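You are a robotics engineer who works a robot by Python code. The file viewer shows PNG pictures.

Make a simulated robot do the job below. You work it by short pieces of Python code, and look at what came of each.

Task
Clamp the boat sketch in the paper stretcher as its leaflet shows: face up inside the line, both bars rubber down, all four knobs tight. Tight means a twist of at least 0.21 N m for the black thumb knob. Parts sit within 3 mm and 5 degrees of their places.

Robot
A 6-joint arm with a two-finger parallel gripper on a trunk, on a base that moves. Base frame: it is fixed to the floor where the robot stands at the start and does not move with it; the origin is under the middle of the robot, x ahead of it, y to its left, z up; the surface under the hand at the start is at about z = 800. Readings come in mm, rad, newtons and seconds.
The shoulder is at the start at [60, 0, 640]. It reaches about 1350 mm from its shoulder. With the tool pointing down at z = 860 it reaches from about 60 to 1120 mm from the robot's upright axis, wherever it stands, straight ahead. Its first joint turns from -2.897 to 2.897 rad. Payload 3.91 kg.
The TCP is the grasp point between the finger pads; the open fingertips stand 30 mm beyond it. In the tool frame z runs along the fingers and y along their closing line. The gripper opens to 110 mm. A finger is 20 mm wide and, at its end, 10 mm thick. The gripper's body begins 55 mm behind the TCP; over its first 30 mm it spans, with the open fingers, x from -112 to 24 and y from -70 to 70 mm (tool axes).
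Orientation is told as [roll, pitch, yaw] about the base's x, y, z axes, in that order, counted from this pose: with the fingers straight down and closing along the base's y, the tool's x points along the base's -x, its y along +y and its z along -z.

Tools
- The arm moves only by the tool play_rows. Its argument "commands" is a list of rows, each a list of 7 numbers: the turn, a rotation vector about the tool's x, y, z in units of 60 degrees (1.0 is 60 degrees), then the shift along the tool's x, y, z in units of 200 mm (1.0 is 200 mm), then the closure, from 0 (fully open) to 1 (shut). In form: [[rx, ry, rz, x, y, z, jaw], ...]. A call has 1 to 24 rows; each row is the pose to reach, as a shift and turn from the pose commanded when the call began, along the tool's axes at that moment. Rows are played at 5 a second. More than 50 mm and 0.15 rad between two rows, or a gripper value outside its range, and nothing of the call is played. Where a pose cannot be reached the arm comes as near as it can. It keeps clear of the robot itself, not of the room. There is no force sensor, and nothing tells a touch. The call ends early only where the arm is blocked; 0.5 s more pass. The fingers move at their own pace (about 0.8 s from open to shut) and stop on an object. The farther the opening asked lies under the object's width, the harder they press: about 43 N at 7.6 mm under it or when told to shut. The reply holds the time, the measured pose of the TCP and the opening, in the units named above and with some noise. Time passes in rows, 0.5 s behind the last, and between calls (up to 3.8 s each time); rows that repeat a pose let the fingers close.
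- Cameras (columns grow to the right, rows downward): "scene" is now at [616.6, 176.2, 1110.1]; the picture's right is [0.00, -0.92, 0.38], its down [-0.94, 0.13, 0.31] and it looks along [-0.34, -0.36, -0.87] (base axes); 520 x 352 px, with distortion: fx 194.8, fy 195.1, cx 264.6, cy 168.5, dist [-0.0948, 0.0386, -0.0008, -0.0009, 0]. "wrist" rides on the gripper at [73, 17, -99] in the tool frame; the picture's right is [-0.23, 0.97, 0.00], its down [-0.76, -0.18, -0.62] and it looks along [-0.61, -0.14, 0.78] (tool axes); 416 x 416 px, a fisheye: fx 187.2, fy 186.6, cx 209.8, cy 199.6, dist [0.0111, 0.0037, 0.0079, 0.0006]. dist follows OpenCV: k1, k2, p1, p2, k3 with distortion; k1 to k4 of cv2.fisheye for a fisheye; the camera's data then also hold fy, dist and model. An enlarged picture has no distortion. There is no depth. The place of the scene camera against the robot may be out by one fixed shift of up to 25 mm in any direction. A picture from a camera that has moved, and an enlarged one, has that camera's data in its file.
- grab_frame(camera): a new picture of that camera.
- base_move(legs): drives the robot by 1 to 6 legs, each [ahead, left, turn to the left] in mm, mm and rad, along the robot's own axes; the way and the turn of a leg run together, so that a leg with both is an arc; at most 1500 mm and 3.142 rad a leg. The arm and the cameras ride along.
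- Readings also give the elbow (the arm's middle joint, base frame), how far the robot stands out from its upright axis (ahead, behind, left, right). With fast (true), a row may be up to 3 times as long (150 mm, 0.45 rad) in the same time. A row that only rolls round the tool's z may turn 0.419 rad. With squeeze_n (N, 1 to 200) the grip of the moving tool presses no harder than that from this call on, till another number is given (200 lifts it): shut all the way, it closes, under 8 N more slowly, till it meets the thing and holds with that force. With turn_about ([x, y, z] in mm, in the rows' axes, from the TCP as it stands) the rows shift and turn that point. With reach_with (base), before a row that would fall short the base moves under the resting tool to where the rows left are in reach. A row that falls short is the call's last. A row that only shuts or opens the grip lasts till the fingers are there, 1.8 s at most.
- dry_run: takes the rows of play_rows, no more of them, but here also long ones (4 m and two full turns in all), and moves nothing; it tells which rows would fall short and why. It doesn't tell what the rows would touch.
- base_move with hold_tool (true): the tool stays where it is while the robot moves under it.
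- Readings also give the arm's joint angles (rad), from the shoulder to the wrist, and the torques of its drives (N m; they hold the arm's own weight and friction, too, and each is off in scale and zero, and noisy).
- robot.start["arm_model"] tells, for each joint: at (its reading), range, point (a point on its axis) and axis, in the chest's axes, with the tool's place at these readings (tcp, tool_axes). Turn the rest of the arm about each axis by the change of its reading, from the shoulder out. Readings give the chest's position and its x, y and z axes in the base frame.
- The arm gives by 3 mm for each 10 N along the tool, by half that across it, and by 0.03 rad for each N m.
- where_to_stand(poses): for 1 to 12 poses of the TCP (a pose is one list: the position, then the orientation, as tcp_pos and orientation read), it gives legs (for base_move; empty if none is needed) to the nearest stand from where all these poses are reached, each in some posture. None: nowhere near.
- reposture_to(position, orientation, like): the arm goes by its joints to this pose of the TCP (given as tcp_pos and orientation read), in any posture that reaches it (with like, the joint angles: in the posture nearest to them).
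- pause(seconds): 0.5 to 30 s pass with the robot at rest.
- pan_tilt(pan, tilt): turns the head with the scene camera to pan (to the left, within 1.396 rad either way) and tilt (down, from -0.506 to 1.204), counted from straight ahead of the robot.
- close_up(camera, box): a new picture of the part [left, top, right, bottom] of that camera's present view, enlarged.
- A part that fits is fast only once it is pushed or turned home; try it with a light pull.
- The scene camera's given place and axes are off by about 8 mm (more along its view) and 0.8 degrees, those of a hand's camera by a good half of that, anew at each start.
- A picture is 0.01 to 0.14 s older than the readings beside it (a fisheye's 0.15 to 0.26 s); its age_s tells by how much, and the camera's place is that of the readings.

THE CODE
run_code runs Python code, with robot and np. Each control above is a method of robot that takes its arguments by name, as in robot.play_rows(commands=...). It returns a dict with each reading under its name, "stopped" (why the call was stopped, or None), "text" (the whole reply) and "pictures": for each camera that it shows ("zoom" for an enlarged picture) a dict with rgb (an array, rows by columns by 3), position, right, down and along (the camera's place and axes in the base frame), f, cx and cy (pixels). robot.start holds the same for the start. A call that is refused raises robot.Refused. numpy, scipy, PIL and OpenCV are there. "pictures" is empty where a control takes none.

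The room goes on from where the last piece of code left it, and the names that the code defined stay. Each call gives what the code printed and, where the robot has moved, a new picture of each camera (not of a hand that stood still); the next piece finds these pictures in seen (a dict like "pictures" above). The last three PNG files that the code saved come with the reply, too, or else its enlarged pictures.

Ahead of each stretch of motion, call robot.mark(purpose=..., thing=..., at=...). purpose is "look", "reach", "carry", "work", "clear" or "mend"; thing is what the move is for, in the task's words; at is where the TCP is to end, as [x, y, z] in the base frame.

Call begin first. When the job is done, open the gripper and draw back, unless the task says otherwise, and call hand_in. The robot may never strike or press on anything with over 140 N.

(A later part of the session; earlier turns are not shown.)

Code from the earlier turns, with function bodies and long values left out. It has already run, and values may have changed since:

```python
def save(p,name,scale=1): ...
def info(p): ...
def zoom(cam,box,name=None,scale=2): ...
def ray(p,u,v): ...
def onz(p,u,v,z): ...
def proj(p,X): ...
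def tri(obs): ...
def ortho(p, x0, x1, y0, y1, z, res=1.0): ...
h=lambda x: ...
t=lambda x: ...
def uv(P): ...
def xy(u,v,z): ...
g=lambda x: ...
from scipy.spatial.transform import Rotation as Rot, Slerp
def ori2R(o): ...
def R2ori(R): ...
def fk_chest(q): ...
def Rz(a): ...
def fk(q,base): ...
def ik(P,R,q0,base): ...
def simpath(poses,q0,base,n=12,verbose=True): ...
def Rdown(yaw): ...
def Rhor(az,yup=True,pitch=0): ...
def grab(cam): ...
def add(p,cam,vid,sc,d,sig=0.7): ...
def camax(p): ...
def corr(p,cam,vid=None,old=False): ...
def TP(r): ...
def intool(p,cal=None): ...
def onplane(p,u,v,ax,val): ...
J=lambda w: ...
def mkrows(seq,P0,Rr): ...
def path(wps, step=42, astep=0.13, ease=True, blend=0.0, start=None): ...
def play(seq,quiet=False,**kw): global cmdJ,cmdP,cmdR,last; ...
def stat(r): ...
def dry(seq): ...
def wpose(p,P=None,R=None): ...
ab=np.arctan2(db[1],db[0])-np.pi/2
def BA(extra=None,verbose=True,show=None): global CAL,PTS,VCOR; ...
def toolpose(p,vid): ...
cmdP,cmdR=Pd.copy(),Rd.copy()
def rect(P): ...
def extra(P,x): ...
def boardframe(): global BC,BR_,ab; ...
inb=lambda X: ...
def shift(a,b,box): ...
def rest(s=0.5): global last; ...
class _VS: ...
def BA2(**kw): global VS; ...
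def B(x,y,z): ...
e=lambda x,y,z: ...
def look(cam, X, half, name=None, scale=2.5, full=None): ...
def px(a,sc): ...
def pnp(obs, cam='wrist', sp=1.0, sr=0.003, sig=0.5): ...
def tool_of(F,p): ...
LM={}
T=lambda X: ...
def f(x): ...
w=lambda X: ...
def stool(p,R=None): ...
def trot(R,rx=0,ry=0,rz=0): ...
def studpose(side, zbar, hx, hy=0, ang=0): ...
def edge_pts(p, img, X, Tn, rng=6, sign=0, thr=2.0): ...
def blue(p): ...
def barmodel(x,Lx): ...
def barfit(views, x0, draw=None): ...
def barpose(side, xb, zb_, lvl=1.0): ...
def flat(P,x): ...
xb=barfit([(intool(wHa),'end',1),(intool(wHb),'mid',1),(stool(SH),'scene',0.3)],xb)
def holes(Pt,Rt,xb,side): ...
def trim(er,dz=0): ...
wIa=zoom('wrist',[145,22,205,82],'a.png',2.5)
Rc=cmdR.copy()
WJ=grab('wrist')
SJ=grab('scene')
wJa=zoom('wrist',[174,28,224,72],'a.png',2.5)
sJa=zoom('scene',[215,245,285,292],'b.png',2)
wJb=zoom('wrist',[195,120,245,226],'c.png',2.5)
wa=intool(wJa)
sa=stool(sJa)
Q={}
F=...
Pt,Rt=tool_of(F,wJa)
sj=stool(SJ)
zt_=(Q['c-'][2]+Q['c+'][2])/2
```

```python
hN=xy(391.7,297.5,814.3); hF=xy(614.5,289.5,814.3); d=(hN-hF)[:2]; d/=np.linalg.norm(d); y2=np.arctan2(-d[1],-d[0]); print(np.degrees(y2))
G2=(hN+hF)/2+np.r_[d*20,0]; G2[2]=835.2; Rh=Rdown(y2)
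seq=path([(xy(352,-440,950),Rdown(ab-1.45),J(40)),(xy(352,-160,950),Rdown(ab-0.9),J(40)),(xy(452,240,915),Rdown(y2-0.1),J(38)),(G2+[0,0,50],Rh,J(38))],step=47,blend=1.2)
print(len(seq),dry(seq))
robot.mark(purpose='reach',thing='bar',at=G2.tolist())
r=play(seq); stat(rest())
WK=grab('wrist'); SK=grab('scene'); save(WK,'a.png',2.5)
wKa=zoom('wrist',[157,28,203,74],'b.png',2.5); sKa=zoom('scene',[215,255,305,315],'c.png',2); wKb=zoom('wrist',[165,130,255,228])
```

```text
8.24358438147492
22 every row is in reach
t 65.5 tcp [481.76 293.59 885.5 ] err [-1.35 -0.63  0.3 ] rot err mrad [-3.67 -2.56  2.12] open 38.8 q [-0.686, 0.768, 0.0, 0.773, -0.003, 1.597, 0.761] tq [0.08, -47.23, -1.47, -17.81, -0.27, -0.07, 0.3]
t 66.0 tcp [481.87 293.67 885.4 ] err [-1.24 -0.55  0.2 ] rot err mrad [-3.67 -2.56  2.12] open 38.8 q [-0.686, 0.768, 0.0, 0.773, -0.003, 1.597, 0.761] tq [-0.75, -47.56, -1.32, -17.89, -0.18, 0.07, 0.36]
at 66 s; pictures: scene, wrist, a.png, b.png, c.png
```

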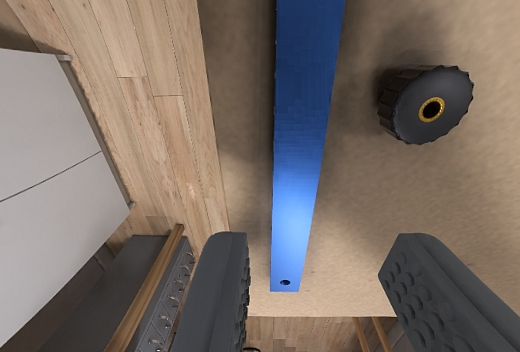

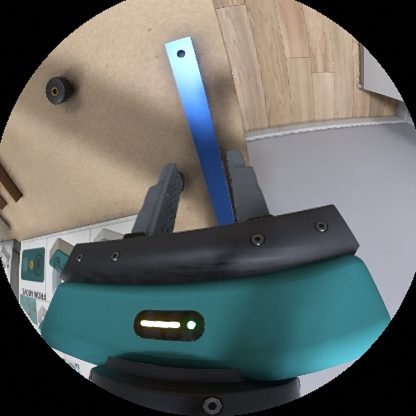

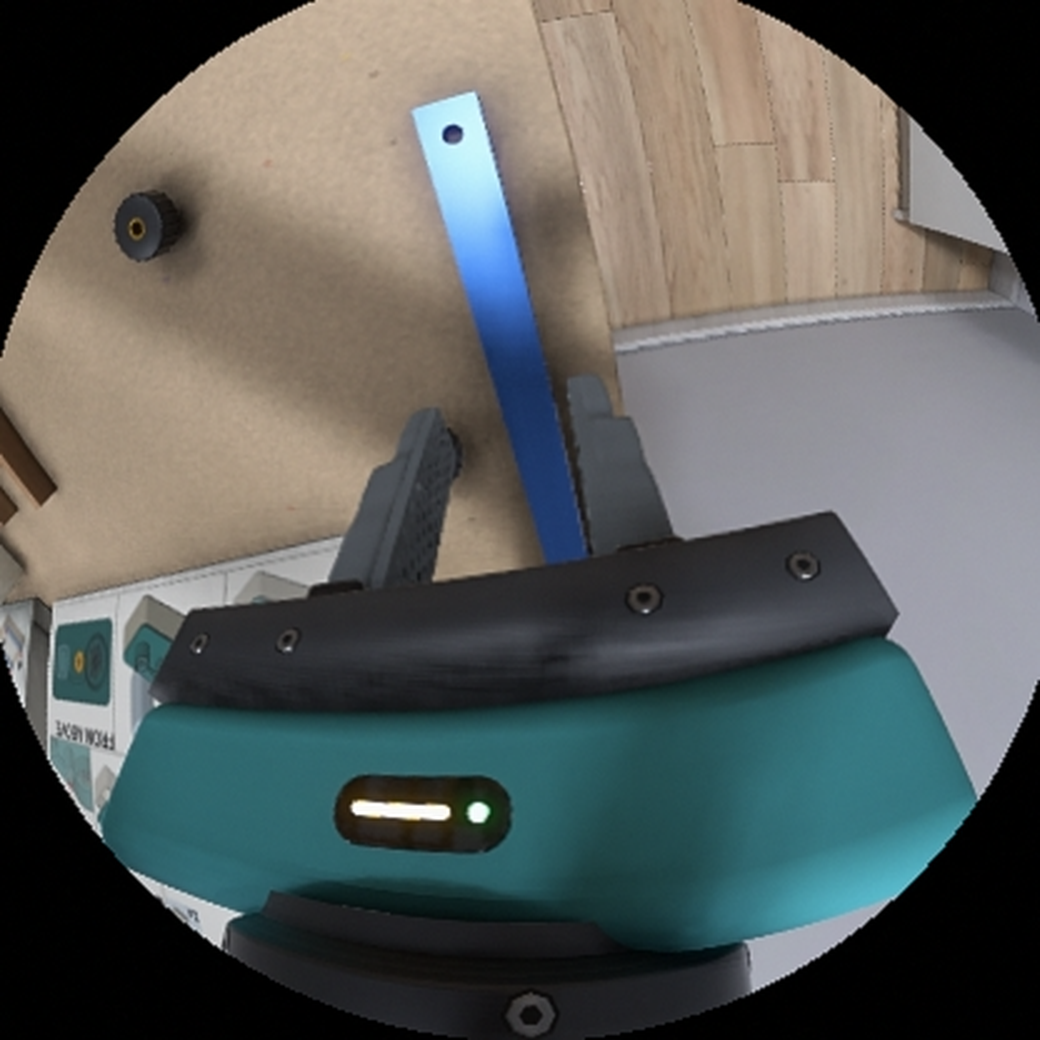

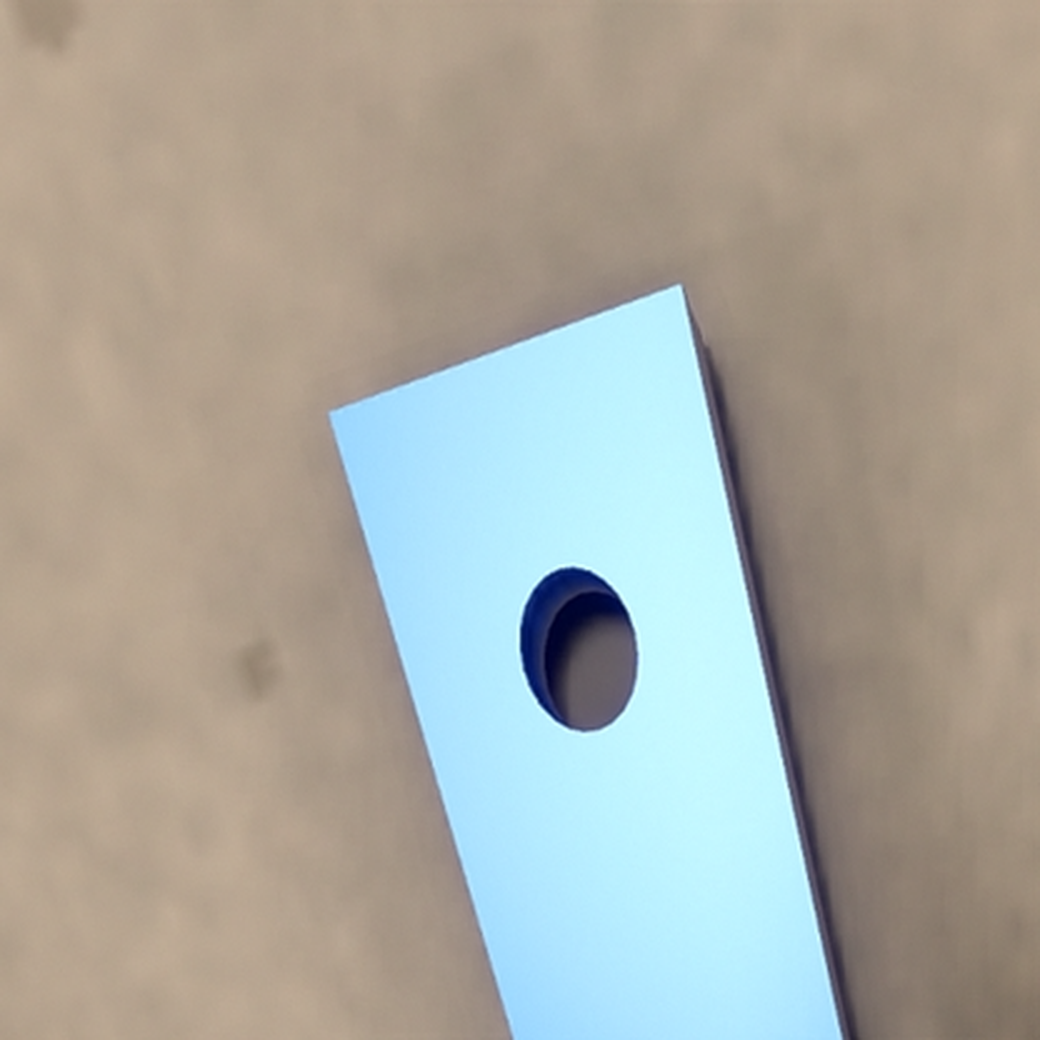

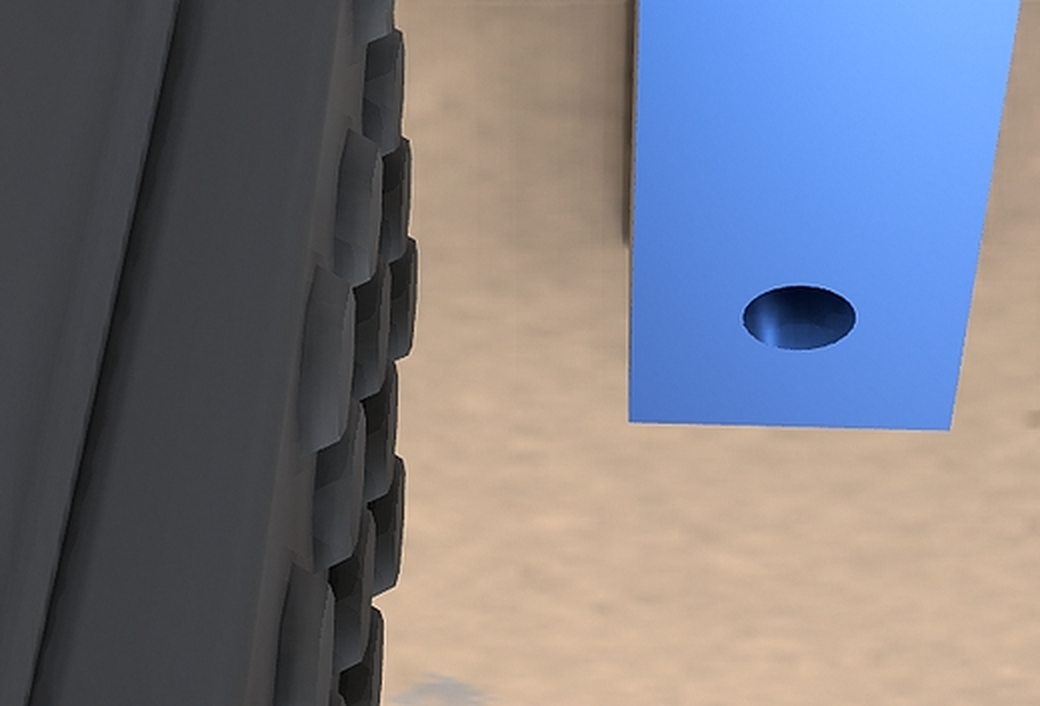

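```python
wa=intool(wKa); sa=stool(sKa); Q={}
for n,a,b in [('c-',(329,412),(951,431)),('c+',(682,284),(629,422)),('hole',(579,649),(799,317))]:
    Q[n],er_=tri([(wa,g(a[0]),g(a[1])),(sa,h(b[0]),h(b[1]))]); print(n,Q[n],er_)
zb=np.mean([q[2] for q in Q.values()]); wKc=zoom('wrist',[200,175,245,228],'a.png',2.5)
wKk=zoom('wrist',[42,72,76,106],'b.png',2.5); sKk=zoom('scene',[365,50,490,160],'c.png',2)
print(zb)
```

```text
c- [103.62  -9.22  72.28] [0.0, 0.0]
c+ [103.57  12.63  72.19] [0.0, 0.0]
hole [90.83  1.7  72.44] [0.1, 0.1]
72.30397916256105
at 66 s; pictures: a.png, b.png, c.png
```

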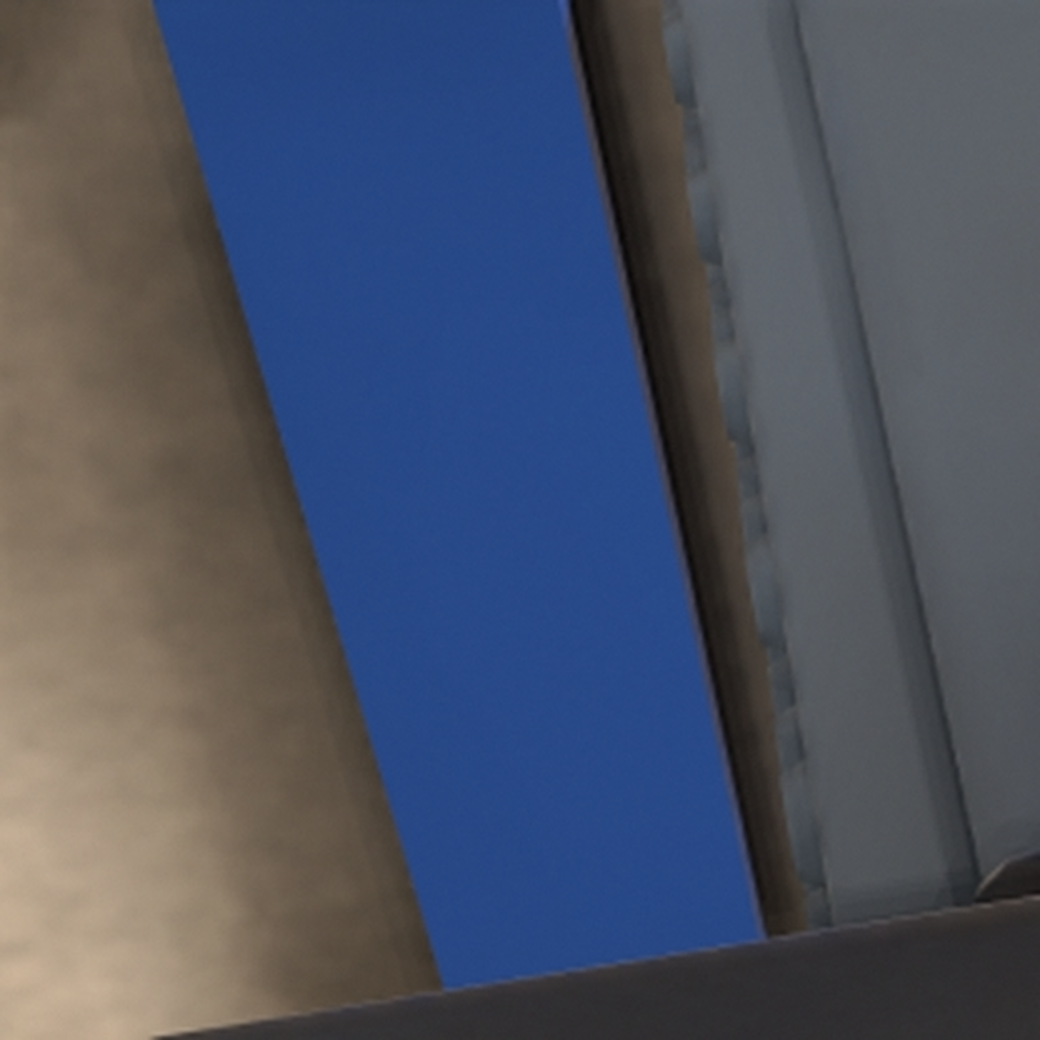

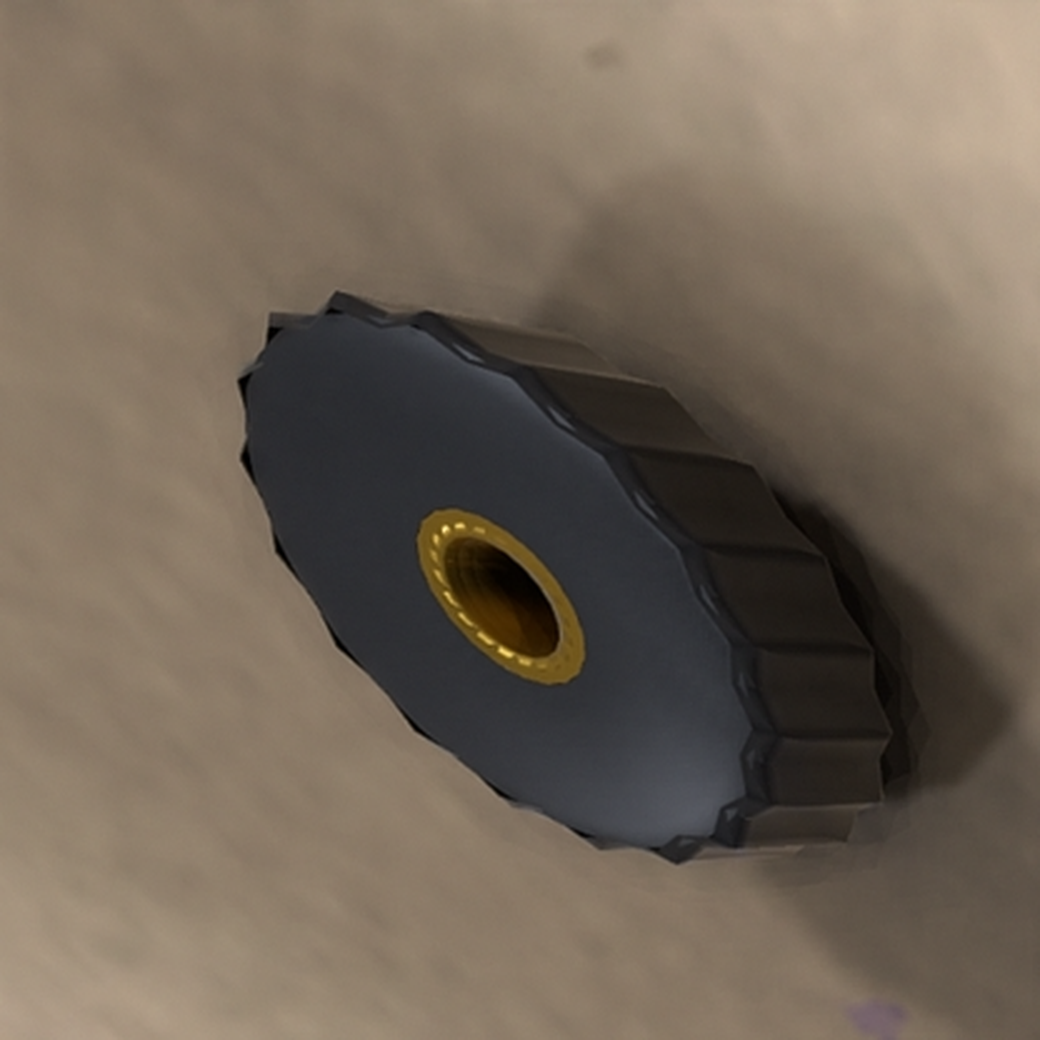

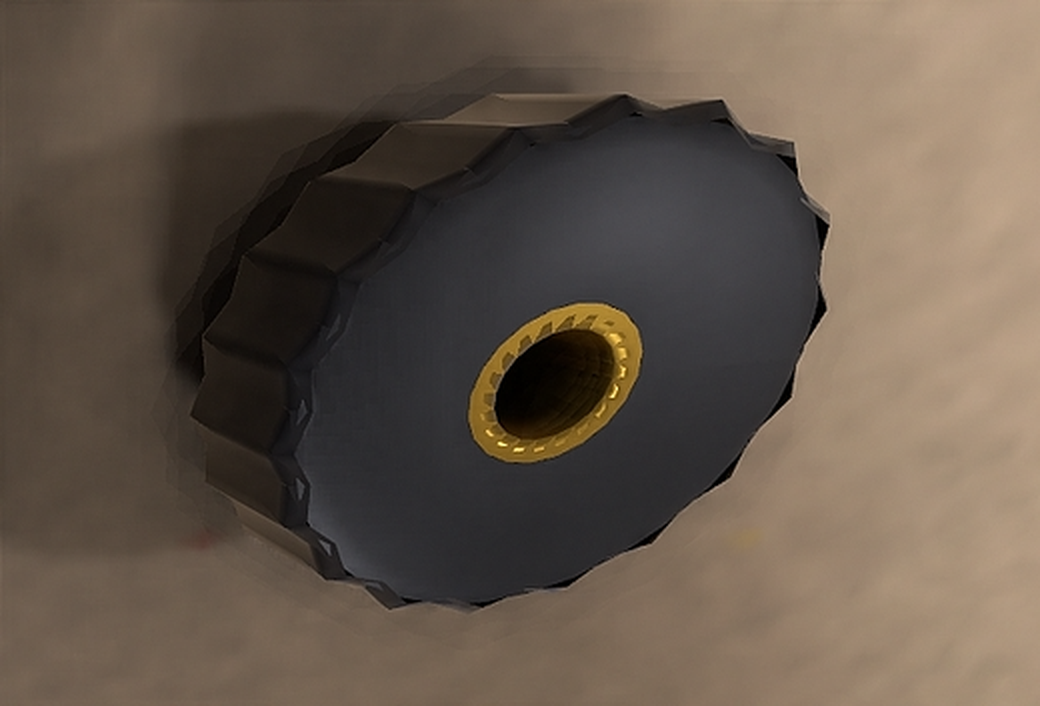

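```python
wb=intool(wKc); E=[onplane(wb,g(a),g(b),2,zb) for a,b in [(153,0),(560,0),(443,990),(757,938)]]; print(E)
mid=(E[2]+E[3])/2; ang=(Q['hole'][1]-mid[1])/(Q['hole'][0]-mid[0]); y0=Q['hole'][1]-ang*Q['hole'][0]; print(ang,y0)
add(wKk,'wrist','WK',2.5,{'k2':(500,595)},0.5); add(sKk,'scene','SK',2,{'k1':(556,383)},0.5)
Rg2=trot(cmdR,rz=ang); Pg2=cmdP+cmdR@np.array([-1.0,y0,zb-20.8])
robot.mark(purpose='reach',thing='bar',at=Pg2.tolist())
r=play([(Pg2+[0,0,32],Rg2,J(35)),(Pg2+[0,0,11],Rg2,J(33)),(Pg2+[0,0,2],Rg2,J(32)),(Pg2,Rg2,J(32)),(Pg2,Rg2,1.0)])
assert 19<r['opening']<23
xb=np.array([91.9,-0.3,21.8,0,0.005,-0.003])
Ph,Rh=barpose('N',xb,21+10+6.5); Pf,_=barpose('N',xb,13.2)
robot.mark(purpose='carry',thing='bar',at=Pf.tolist())
seq=path([(Pg2+[0,0,40],Rg2,1.0),(xy(440,215,905),Rdown(y2-0.35),1.0),(xy(352,-120,945),Rdown(ab-1.5),1.0),(xy(352,-470,940),Rh,1.0),(Ph+[0,0,22],Rh,1.0),(Ph,Rh,1.0)],step=47,astep=0.145,blend=0.9)
print(len(seq))
for P,R,j in seq: print(np.round(uv(P)),end=' ')
print(dry(seq))
```

```text
[array([-30.82,  -9.25,  72.3 ]), array([-35.89,  12.52,  72.3 ]), array([-111.59,   -9.43,   72.3 ]), array([-111.39,   12.3 ,   72.3 ])]
0.001318295315729943 1.5818085211752018
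t 67.7 tcp [482.88 295.83 832.2 ] err [-1.29  0.07 -1.5 ] rot err mrad [0.99 0.14 1.44] open 21.3 q [-0.684, 0.763, 0.0, 0.876, 0.002, 1.496, 0.759] tq [0.39, -47.9, -0.93, -18.08, -0.17, 0.08, 0.36]
23
[484. 295. 856.] [472. 273. 881.] [454. 241. 895.] [439. 205. 905.] [427. 165. 911.] [416. 124. 916.] [405.  83. 921.] [395.  43. 926.] [384.   2. 930.] [373. -39. 935.] [363. -80. 940.] [ 355. -122.  944.] [ 352. -168.  944.] [ 352. -214.  944.] [ 352. -261.  943.] [ 352. -308.  942.] [ 352. -354.  942.] [ 352. -401.  941.] [ 352. -448.  939.] [ 355. -493.  931.] [ 361. -534.  914.] [ 364. -558.  898.] [ 364. -559.  885.] every row is in reach
at 68 s; pictures: scene, wrist
```

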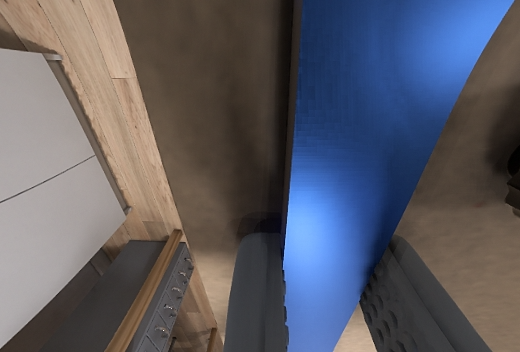

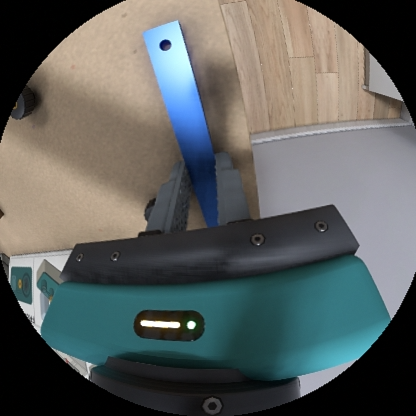

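```python
seq=path([(Pg2+[0,0,40],Rg2,1.0),(xy(440,215,905),Rdown(y2-0.35),1.0),(xy(350,-120,951),Rdown(ab-1.5),1.0),(xy(350,-470,950),Rh,1.0),(Ph+[0,0,24],Rh,1.0),(Ph,Rh,1.0)],step=47,astep=0.145,blend=0.9)
r=play(seq); stat(rest())
WL=grab('wrist'); SL=grab('scene'); save(WL,'a.png',2.5)
wLa=zoom('wrist',[140,22,205,87],'b.png',2.5); wLb=zoom('wrist',[165,130,255,228])
xb=barfit([(intool(wLa),'end',1),(intool(wLb),'mid',1),(stool(SL),'scene',0.3)],xb)
wLc=look('wrist',LM['mast']+BR_@[10,10,0],45,'c.png')
```

```text
t 73.7 tcp [ 363.83 -558.35  884.2 ] err [-0.37  0.74 -0.53] rot err mrad [-0.11  1.    0.08] open 21.6 q [0.333, 0.126, 0.0, 1.768, -0.005, 1.246, 1.349] tq [0.71, -24.18, -1.01, -18.17, -0.27, 0.08, 0.18]
t 74.2 tcp [ 363.93 -558.37  883.7 ] err [-0.27  0.72 -1.03] rot err mrad [ 0.46  5.09 -3.93] open 21.6 q [0.335, 0.126, 0.0, 1.768, -0.005, 1.246, 1.351] tq [-0.18, -24.01, -0.59, -18.59, -0.27, 0.13, 0.19]
bar hole [92.21 -0.4  20.96] rot mrad [-19.58   4.46  -3.39] n [80, 38, 28] med res 0.16 far hole [-130.99    0.36   21.95]
at 74 s; pictures: scene, wrist, a.png, b.png, c.png
```

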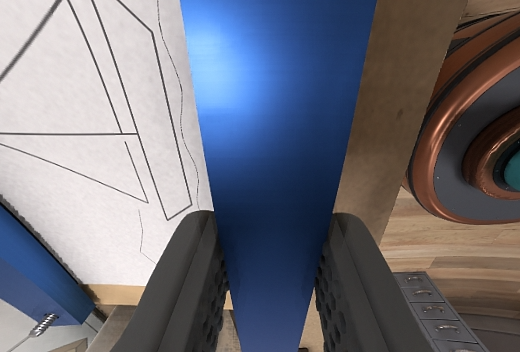

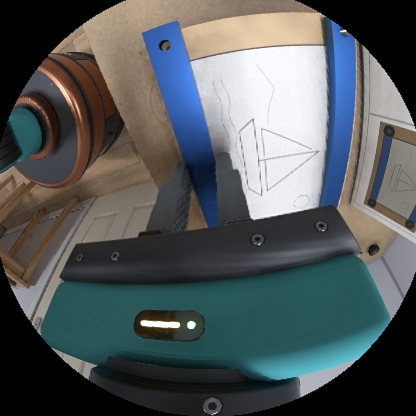

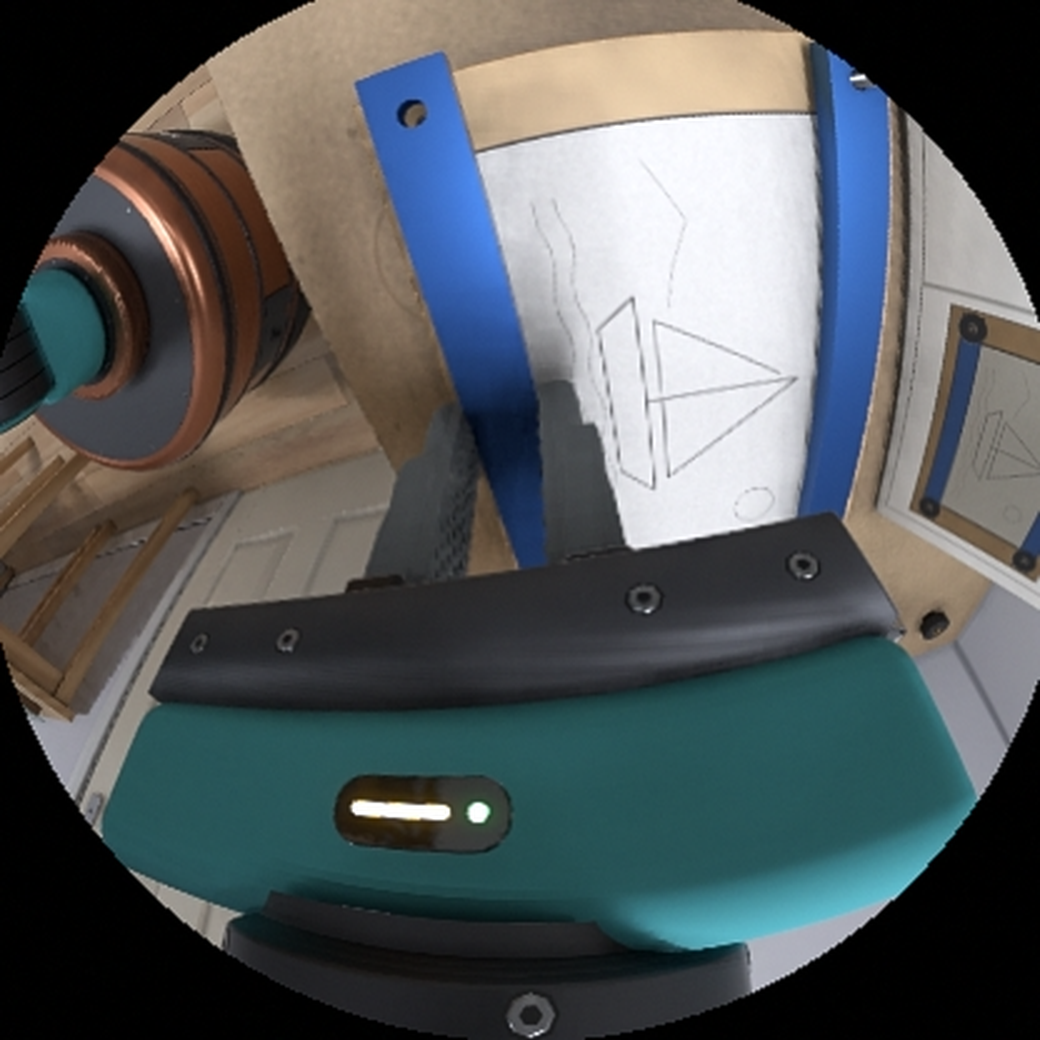

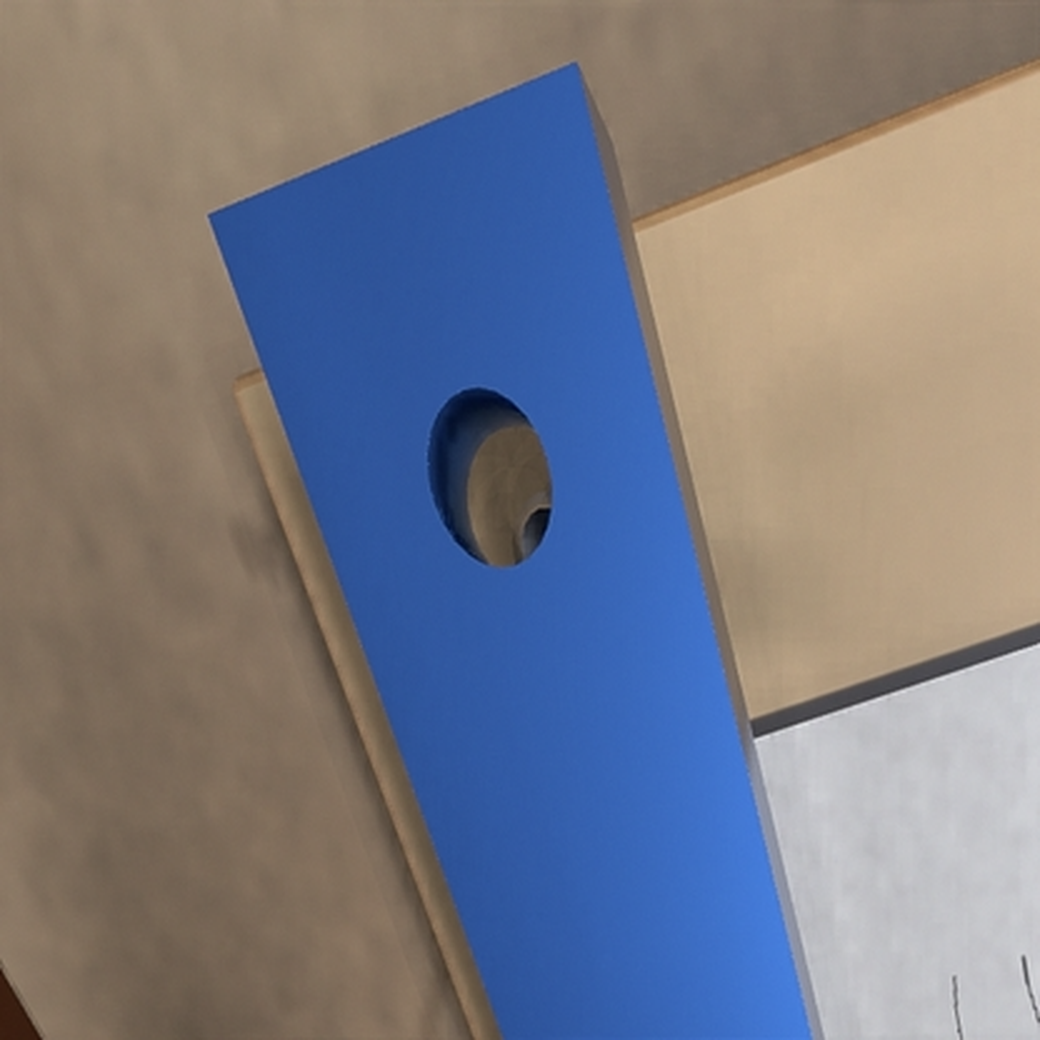

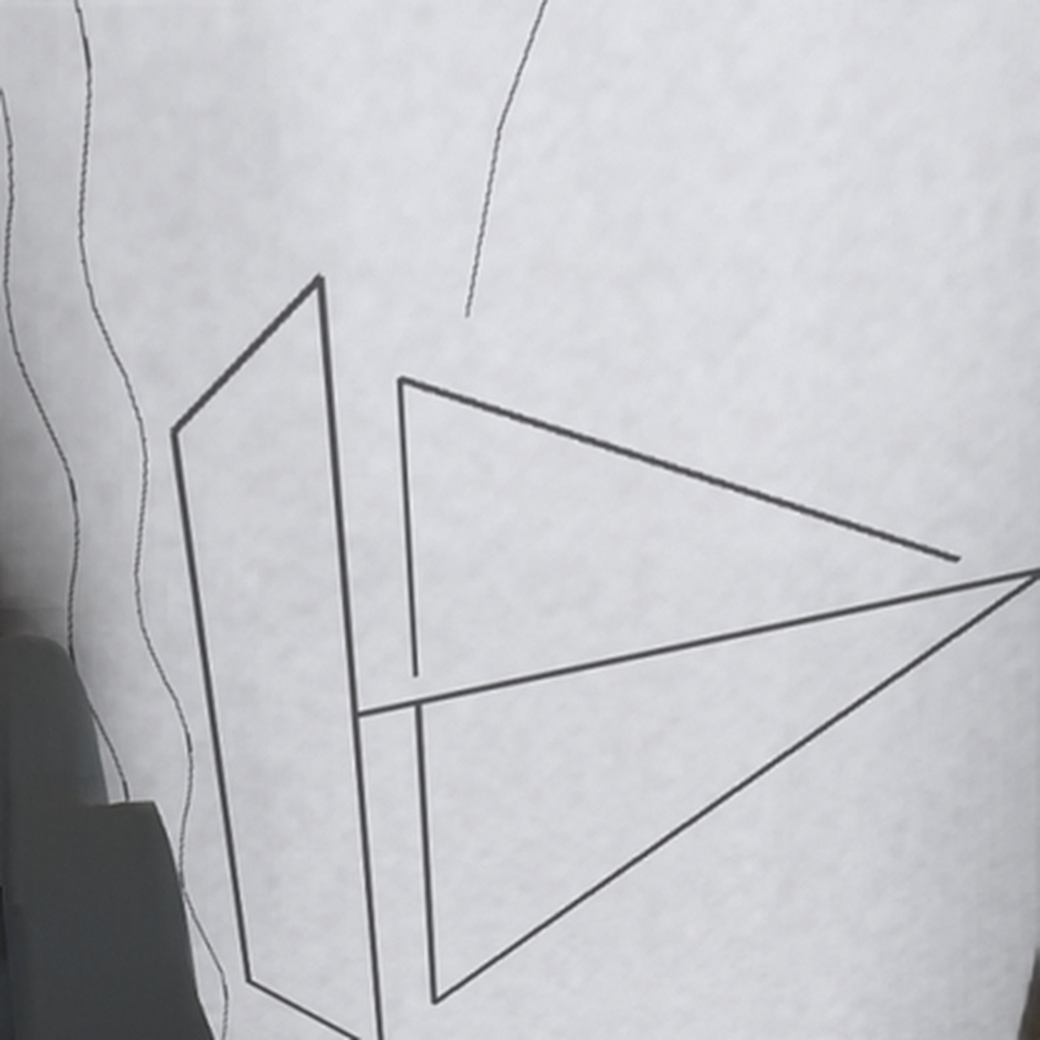

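```python
wLk=zoom('wrist',[362,238,384,260],'a.png',2.5); sLa=zoom('scene',[20,295,100,349],'b.png',2); wLd=zoom('wrist',[245,55,285,100],'c.png',2.5)
F=pnp([(wLa,2.5,232,377,PTS['bNL'])]+[(wLc,2.5,a,b,PTS['d_'+n]) for n,(a,b) in {'hullL':(320,279),'keelL':(174,431),'jibL':(401,380),'mast':(355,715),'keelR':(248,980),'mainR':(435,1000),'jibtop':(959,559)}.items()])
Pt,Rt=tool_of(F,wLa); print('true-cmd',inb(Pt)-inb(cmdP),BR_.T@Rot.from_matrix(Rt@cmdR.T).as_rotvec()*1000); er=holes(Pt,Rt,xb,'N')
c=F(wLa); print('line outer',[inb(onz(c,g(a),g(b),BC[2])) for a,b in [(752,720),(1039,624)]],'near edge',[inb(onz(c,g(a),g(b),BC[2])) for a,b in [(240,400),(472,1030)]],'stud',proj(c,PTS['tNL'])*2.5+.75)
```

```text
pnp cost 5.4 [-0.9  -0.17  0.93] [-4.42 -0.06  1.98]
true-cmd [ 0.2   0.51 -0.31] [-3.85  2.07 -1.52]
hole middle minus stud tip: left [ 0.29  0.71 11.78] right [ 0.04  0.77 12.74]
line outer [array([-56.58, 101.54,   0.  ]), array([-31.83, 101.58,   0.  ])] near edge [array([-89.07, 127.9 ,   0.  ]), array([-89.24,  87.03,   0.  ])] stud [551.86 547.16]
at 74 s; pictures: a.png, b.png, c.png
```

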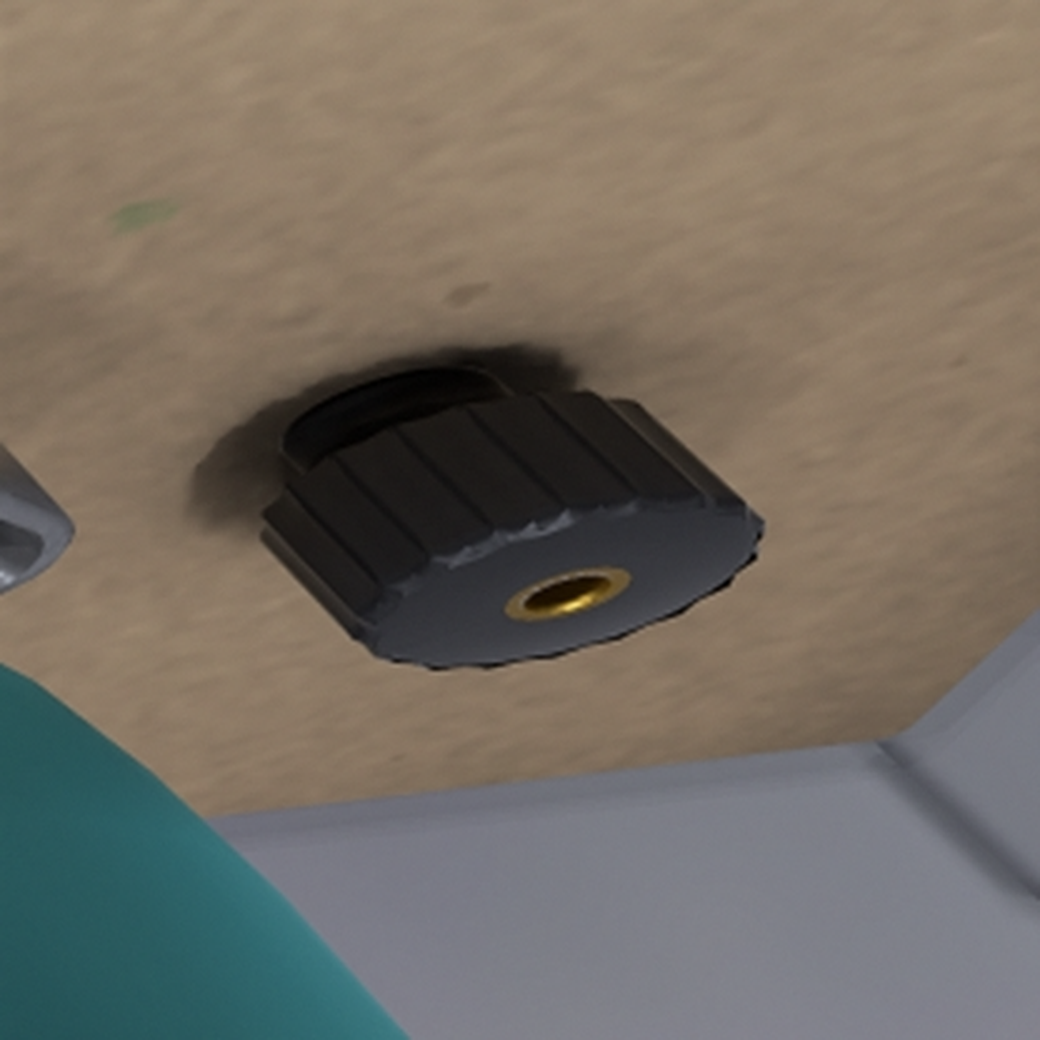

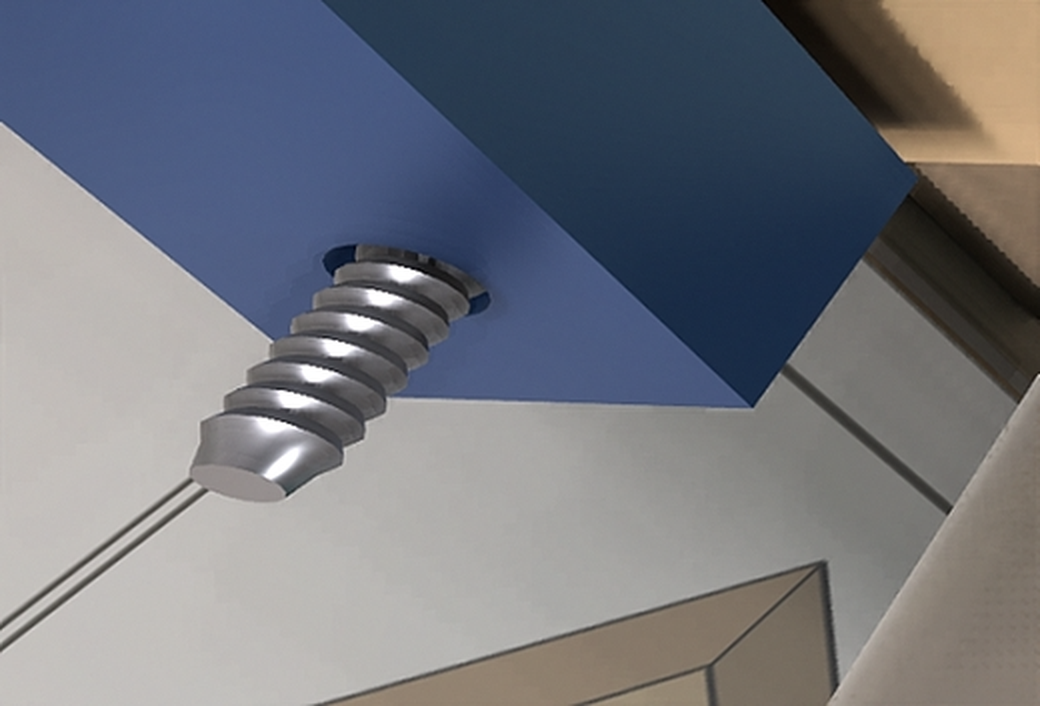

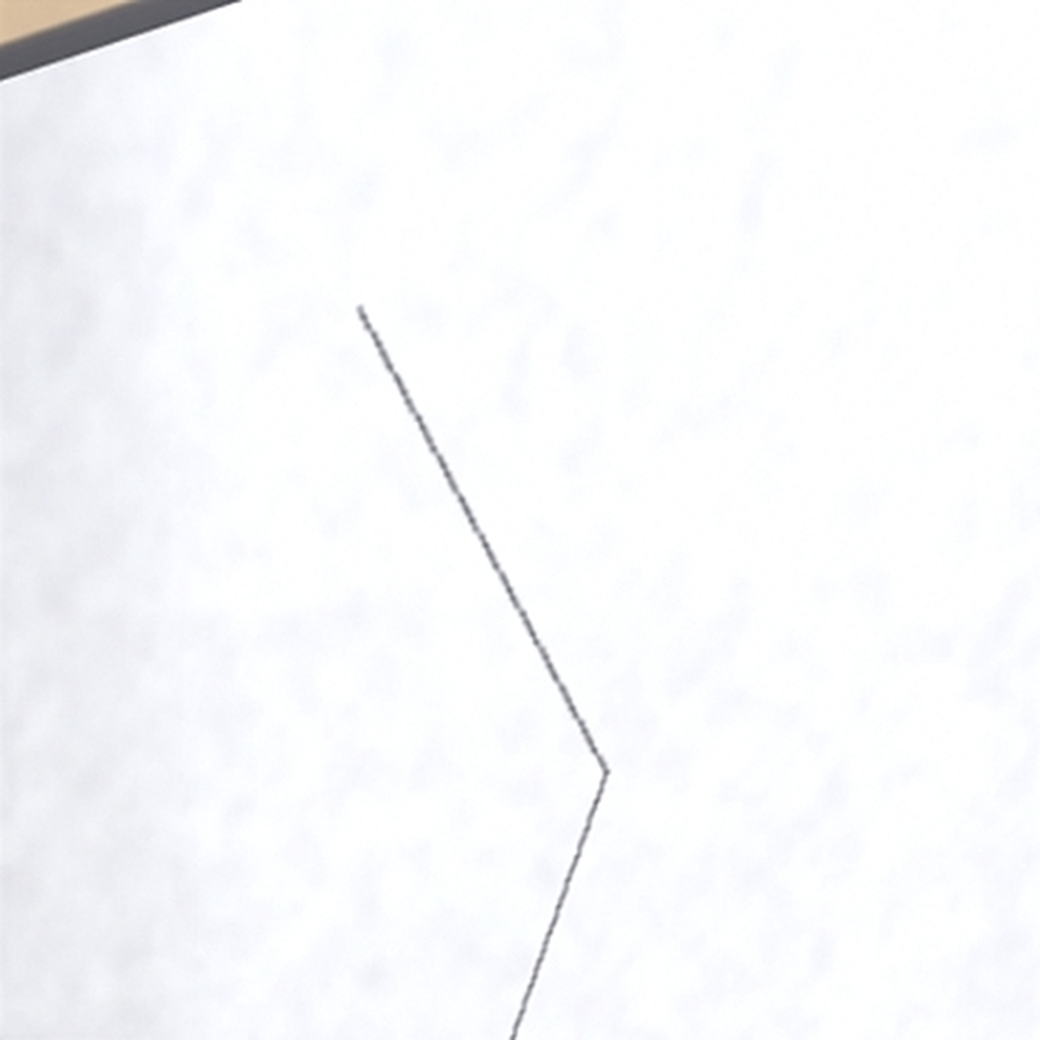

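```python
add(wLk,'wrist','WL',2.5,{'k4':(567,594)},0.5); add(wLa,'wrist','WL',2.5,{'bNL':(232,377)},0.5)
add(wLc,'wrist','WL',2.5,{'d_'+n:v for n,v in {'hullL':(320,279),'keelL':(174,431),'jibL':(401,380),'mast':(355,715),'keelR':(248,980),'mainR':(435,1000),'jibtop':(959,559)}.items()},0.5)
LM['hill0']=onz(F(wLd),g(360),g(307),BC[2]+1.1); LM['hill1']=onz(F(wLd),g(607),g(771),BC[2]+1.1)
Pn,Rn=trim([np.array([0.29,0.45,0]),np.array([0.04,0.45,0])])
r=play([(Pn+[0,0,-2.5],Rn,1.0),(Pn+[0,0,-6],Rn,1.0),(Pn+[0,0,-9],Rn,1.0),(Pn+[0,0,-11.5],Rn,1.0)]); stat(rest())
wMa=zoom('wrist',[140,22,205,87],'a.png',2.5); wMb=zoom('wrist',[165,130,255,228]); SM=grab('scene')
xb2=barfit([(intool(wMa),'end',1),(intool(wMb),'mid',1),(stool(SM),'scene',0.3)],xb)
```

```text
t 75.3 tcp [ 364.59 -559.2   872.9 ] err [ 0.61  0.32 -0.33] rot err mrad [ 0.46  5.09 -4.05] open 21.6 q [0.335, 0.131, 0.0, 1.782, -0.005, 1.227, 1.351] tq [0.57, -24.56, -1.07, -17.94, -0.29, -0.13, 0.34]
t 75.8 tcp [ 364.49 -559.18  872.9 ] err [ 0.51  0.34 -0.33] rot err mrad [ 0.46  5.09 -4.05] open 21.6 q [0.335, 0.131, 0.0, 1.782, -0.005, 1.227, 1.351] tq [-0.34, -24.9, -1.48, -18.8, -0.3, 0.18, 0.33]
bar hole [92.23 -0.41 21.05] rot mrad [-18.84   3.48  -3.47] n [80, 38, 28] med res 0.14 far hole [-130.97    0.37   21.82]
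at 76 s; pictures: scene, wrist, a.png
```

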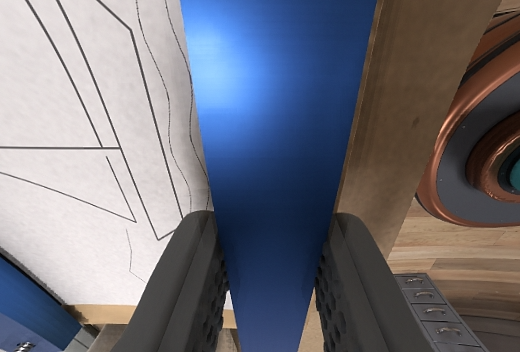

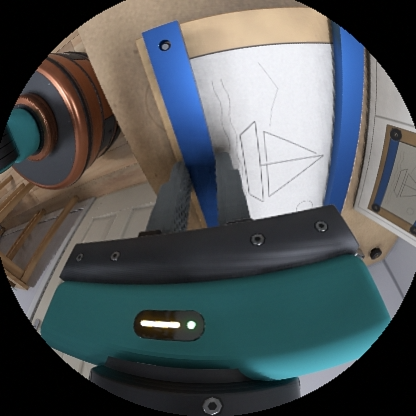

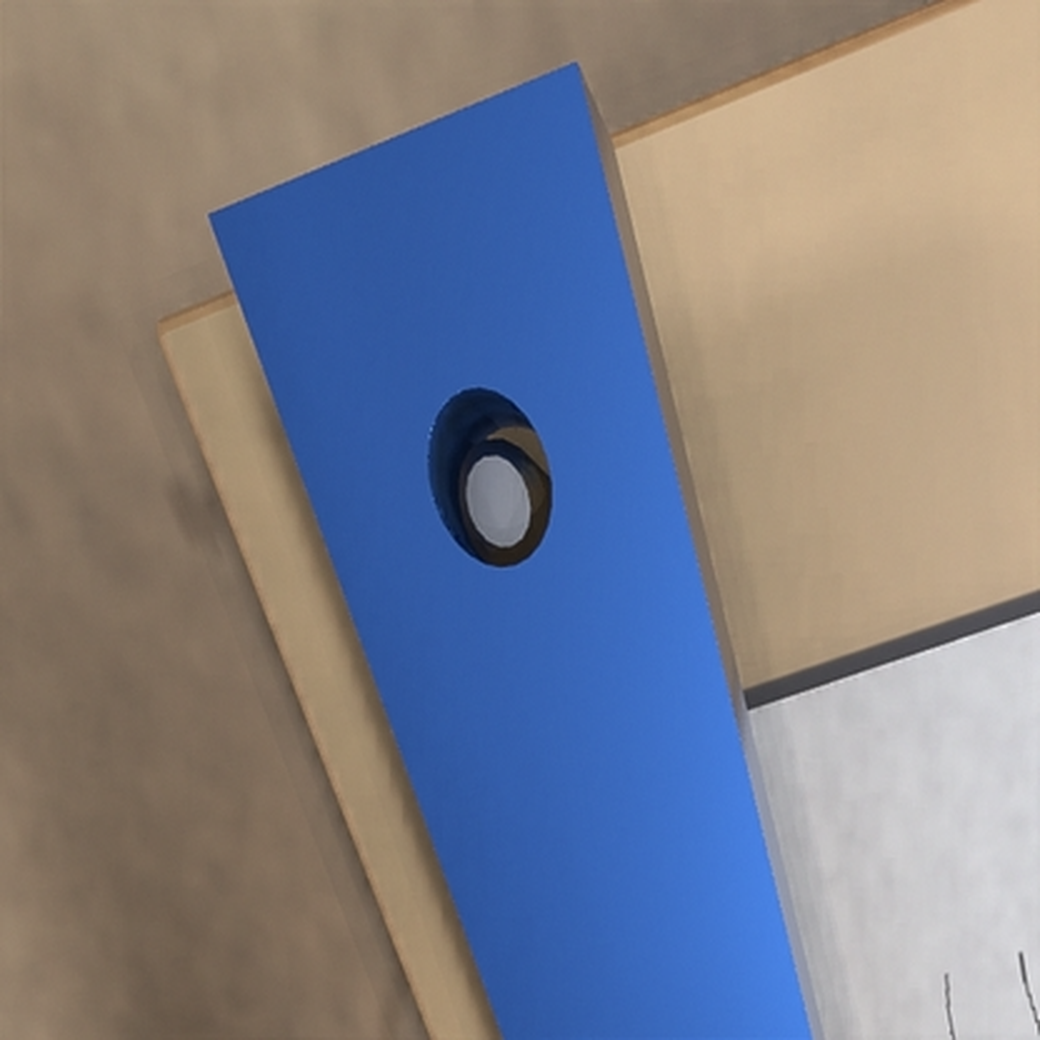

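```python
print(onplane(intool(wMa),g(498),g(501),2,xb[2]+5.3))
Pc=cmdP.copy(); Rc=cmdR.copy()
r=play([(e(-0.3,0,-4),Rc,1.0),(e(-0.5,0,-8.5),Rc,1.0),(e(-0.5,0,-11.5),Rc,1.0),(e(-0.5,0,-13.0),Rc,1.0)])
robot.mark(purpose='clear',thing='bar',at=e(0,20,45).tolist())
r=play([(cmdP,Rc,J(34)),(e(0,0,0),Rc,J(36)),(e(0,4,26),Rc,J(42)),(e(0,12,45),Rc,J(46))]); stat(rest())
WN=grab('wrist'); SN=grab('scene'); save(WN,'a.png',2.5); save(SN,'b.png',2)
BA2(show='kt')
```

```text
[92.3  -1.22 26.26]
t 76.9 tcp [ 361.83 -559.31  860.9 ] err [-1.65  0.18  0.67] rot err mrad [ 0.46  5.09 -5.05] open 21.6 q [0.335, 0.136, 0.0, 1.801, -0.005, 1.204, 1.351] tq [-0.35, -23.66, -0.84, -18.26, -0.32, 0.07, 0.3]
t 78.4 tcp [ 363.86 -548.09  918.1 ] err [-0.93 -0.54 -0.13] rot err mrad [ 0.57  4.09 -5.05] open 45.2 q [0.319, 0.11, 0.0, 1.726, -0.003, 1.304, 1.367] tq [-1.64, -22.79, -1.17, -18.07, -0.22, 0.12, 0.28]
t 78.9 tcp [ 363.88 -547.99  918.1 ] err [-0.91 -0.44 -0.13] rot err mrad [ 2.44  5.3  -4.05] open 45.2 q [0.319, 0.11, 0.0, 1.726, -0.003, 1.306, 1.365] tq [-0.54, -23.15, -0.79, -17.22, -0.17, 0.06, 0.28]
cost 991.9 n 162 worst [('S6', 'k4', 59.5), ('WL', 'd_jibtop', 34.8), ('WL', 'd_mainR', 14.8), ('WL', 'd_keelL', 7.5), ('WL', 'd_keelR', 5.9)]
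wrist [6.23 3.06 2.34] [-3.86 -3.74 -2.85] sd [0.24 0.25 0.54] [1.2  1.07 1.02]
scene [-0.22 -3.76 -7.29] [ 2.87  0.2  -0.52] shift [-3.2  10.27 -6.76] bo [ 1.84 -0.84] 0.3
k1 [512.92 245.97 822.2 ] [0.61 0.77 1.13]
k2 [368.31 167.71 823.45] [0.89 0.76 1.62]
k3 [ 664.82 -883.06  819.12] [1.24 1.14 0.84]
k4 [ 568.9  -741.95  855.83] [0.9  0.72 2.89]
tFL [ 500.7 -475.6  845.7] [0.49 0.39 0.59]
tFR [ 485.95 -698.77  845.88] [0.54 0.49 0.61]
tNL [ 369.58 -466.92  845.77] [0.45 0.37 0.57]
tNR [ 354.83 -690.13  845.55] [0.48 0.49 0.59]
at 79 s; pictures: scene, wrist, a.png, b.png
```

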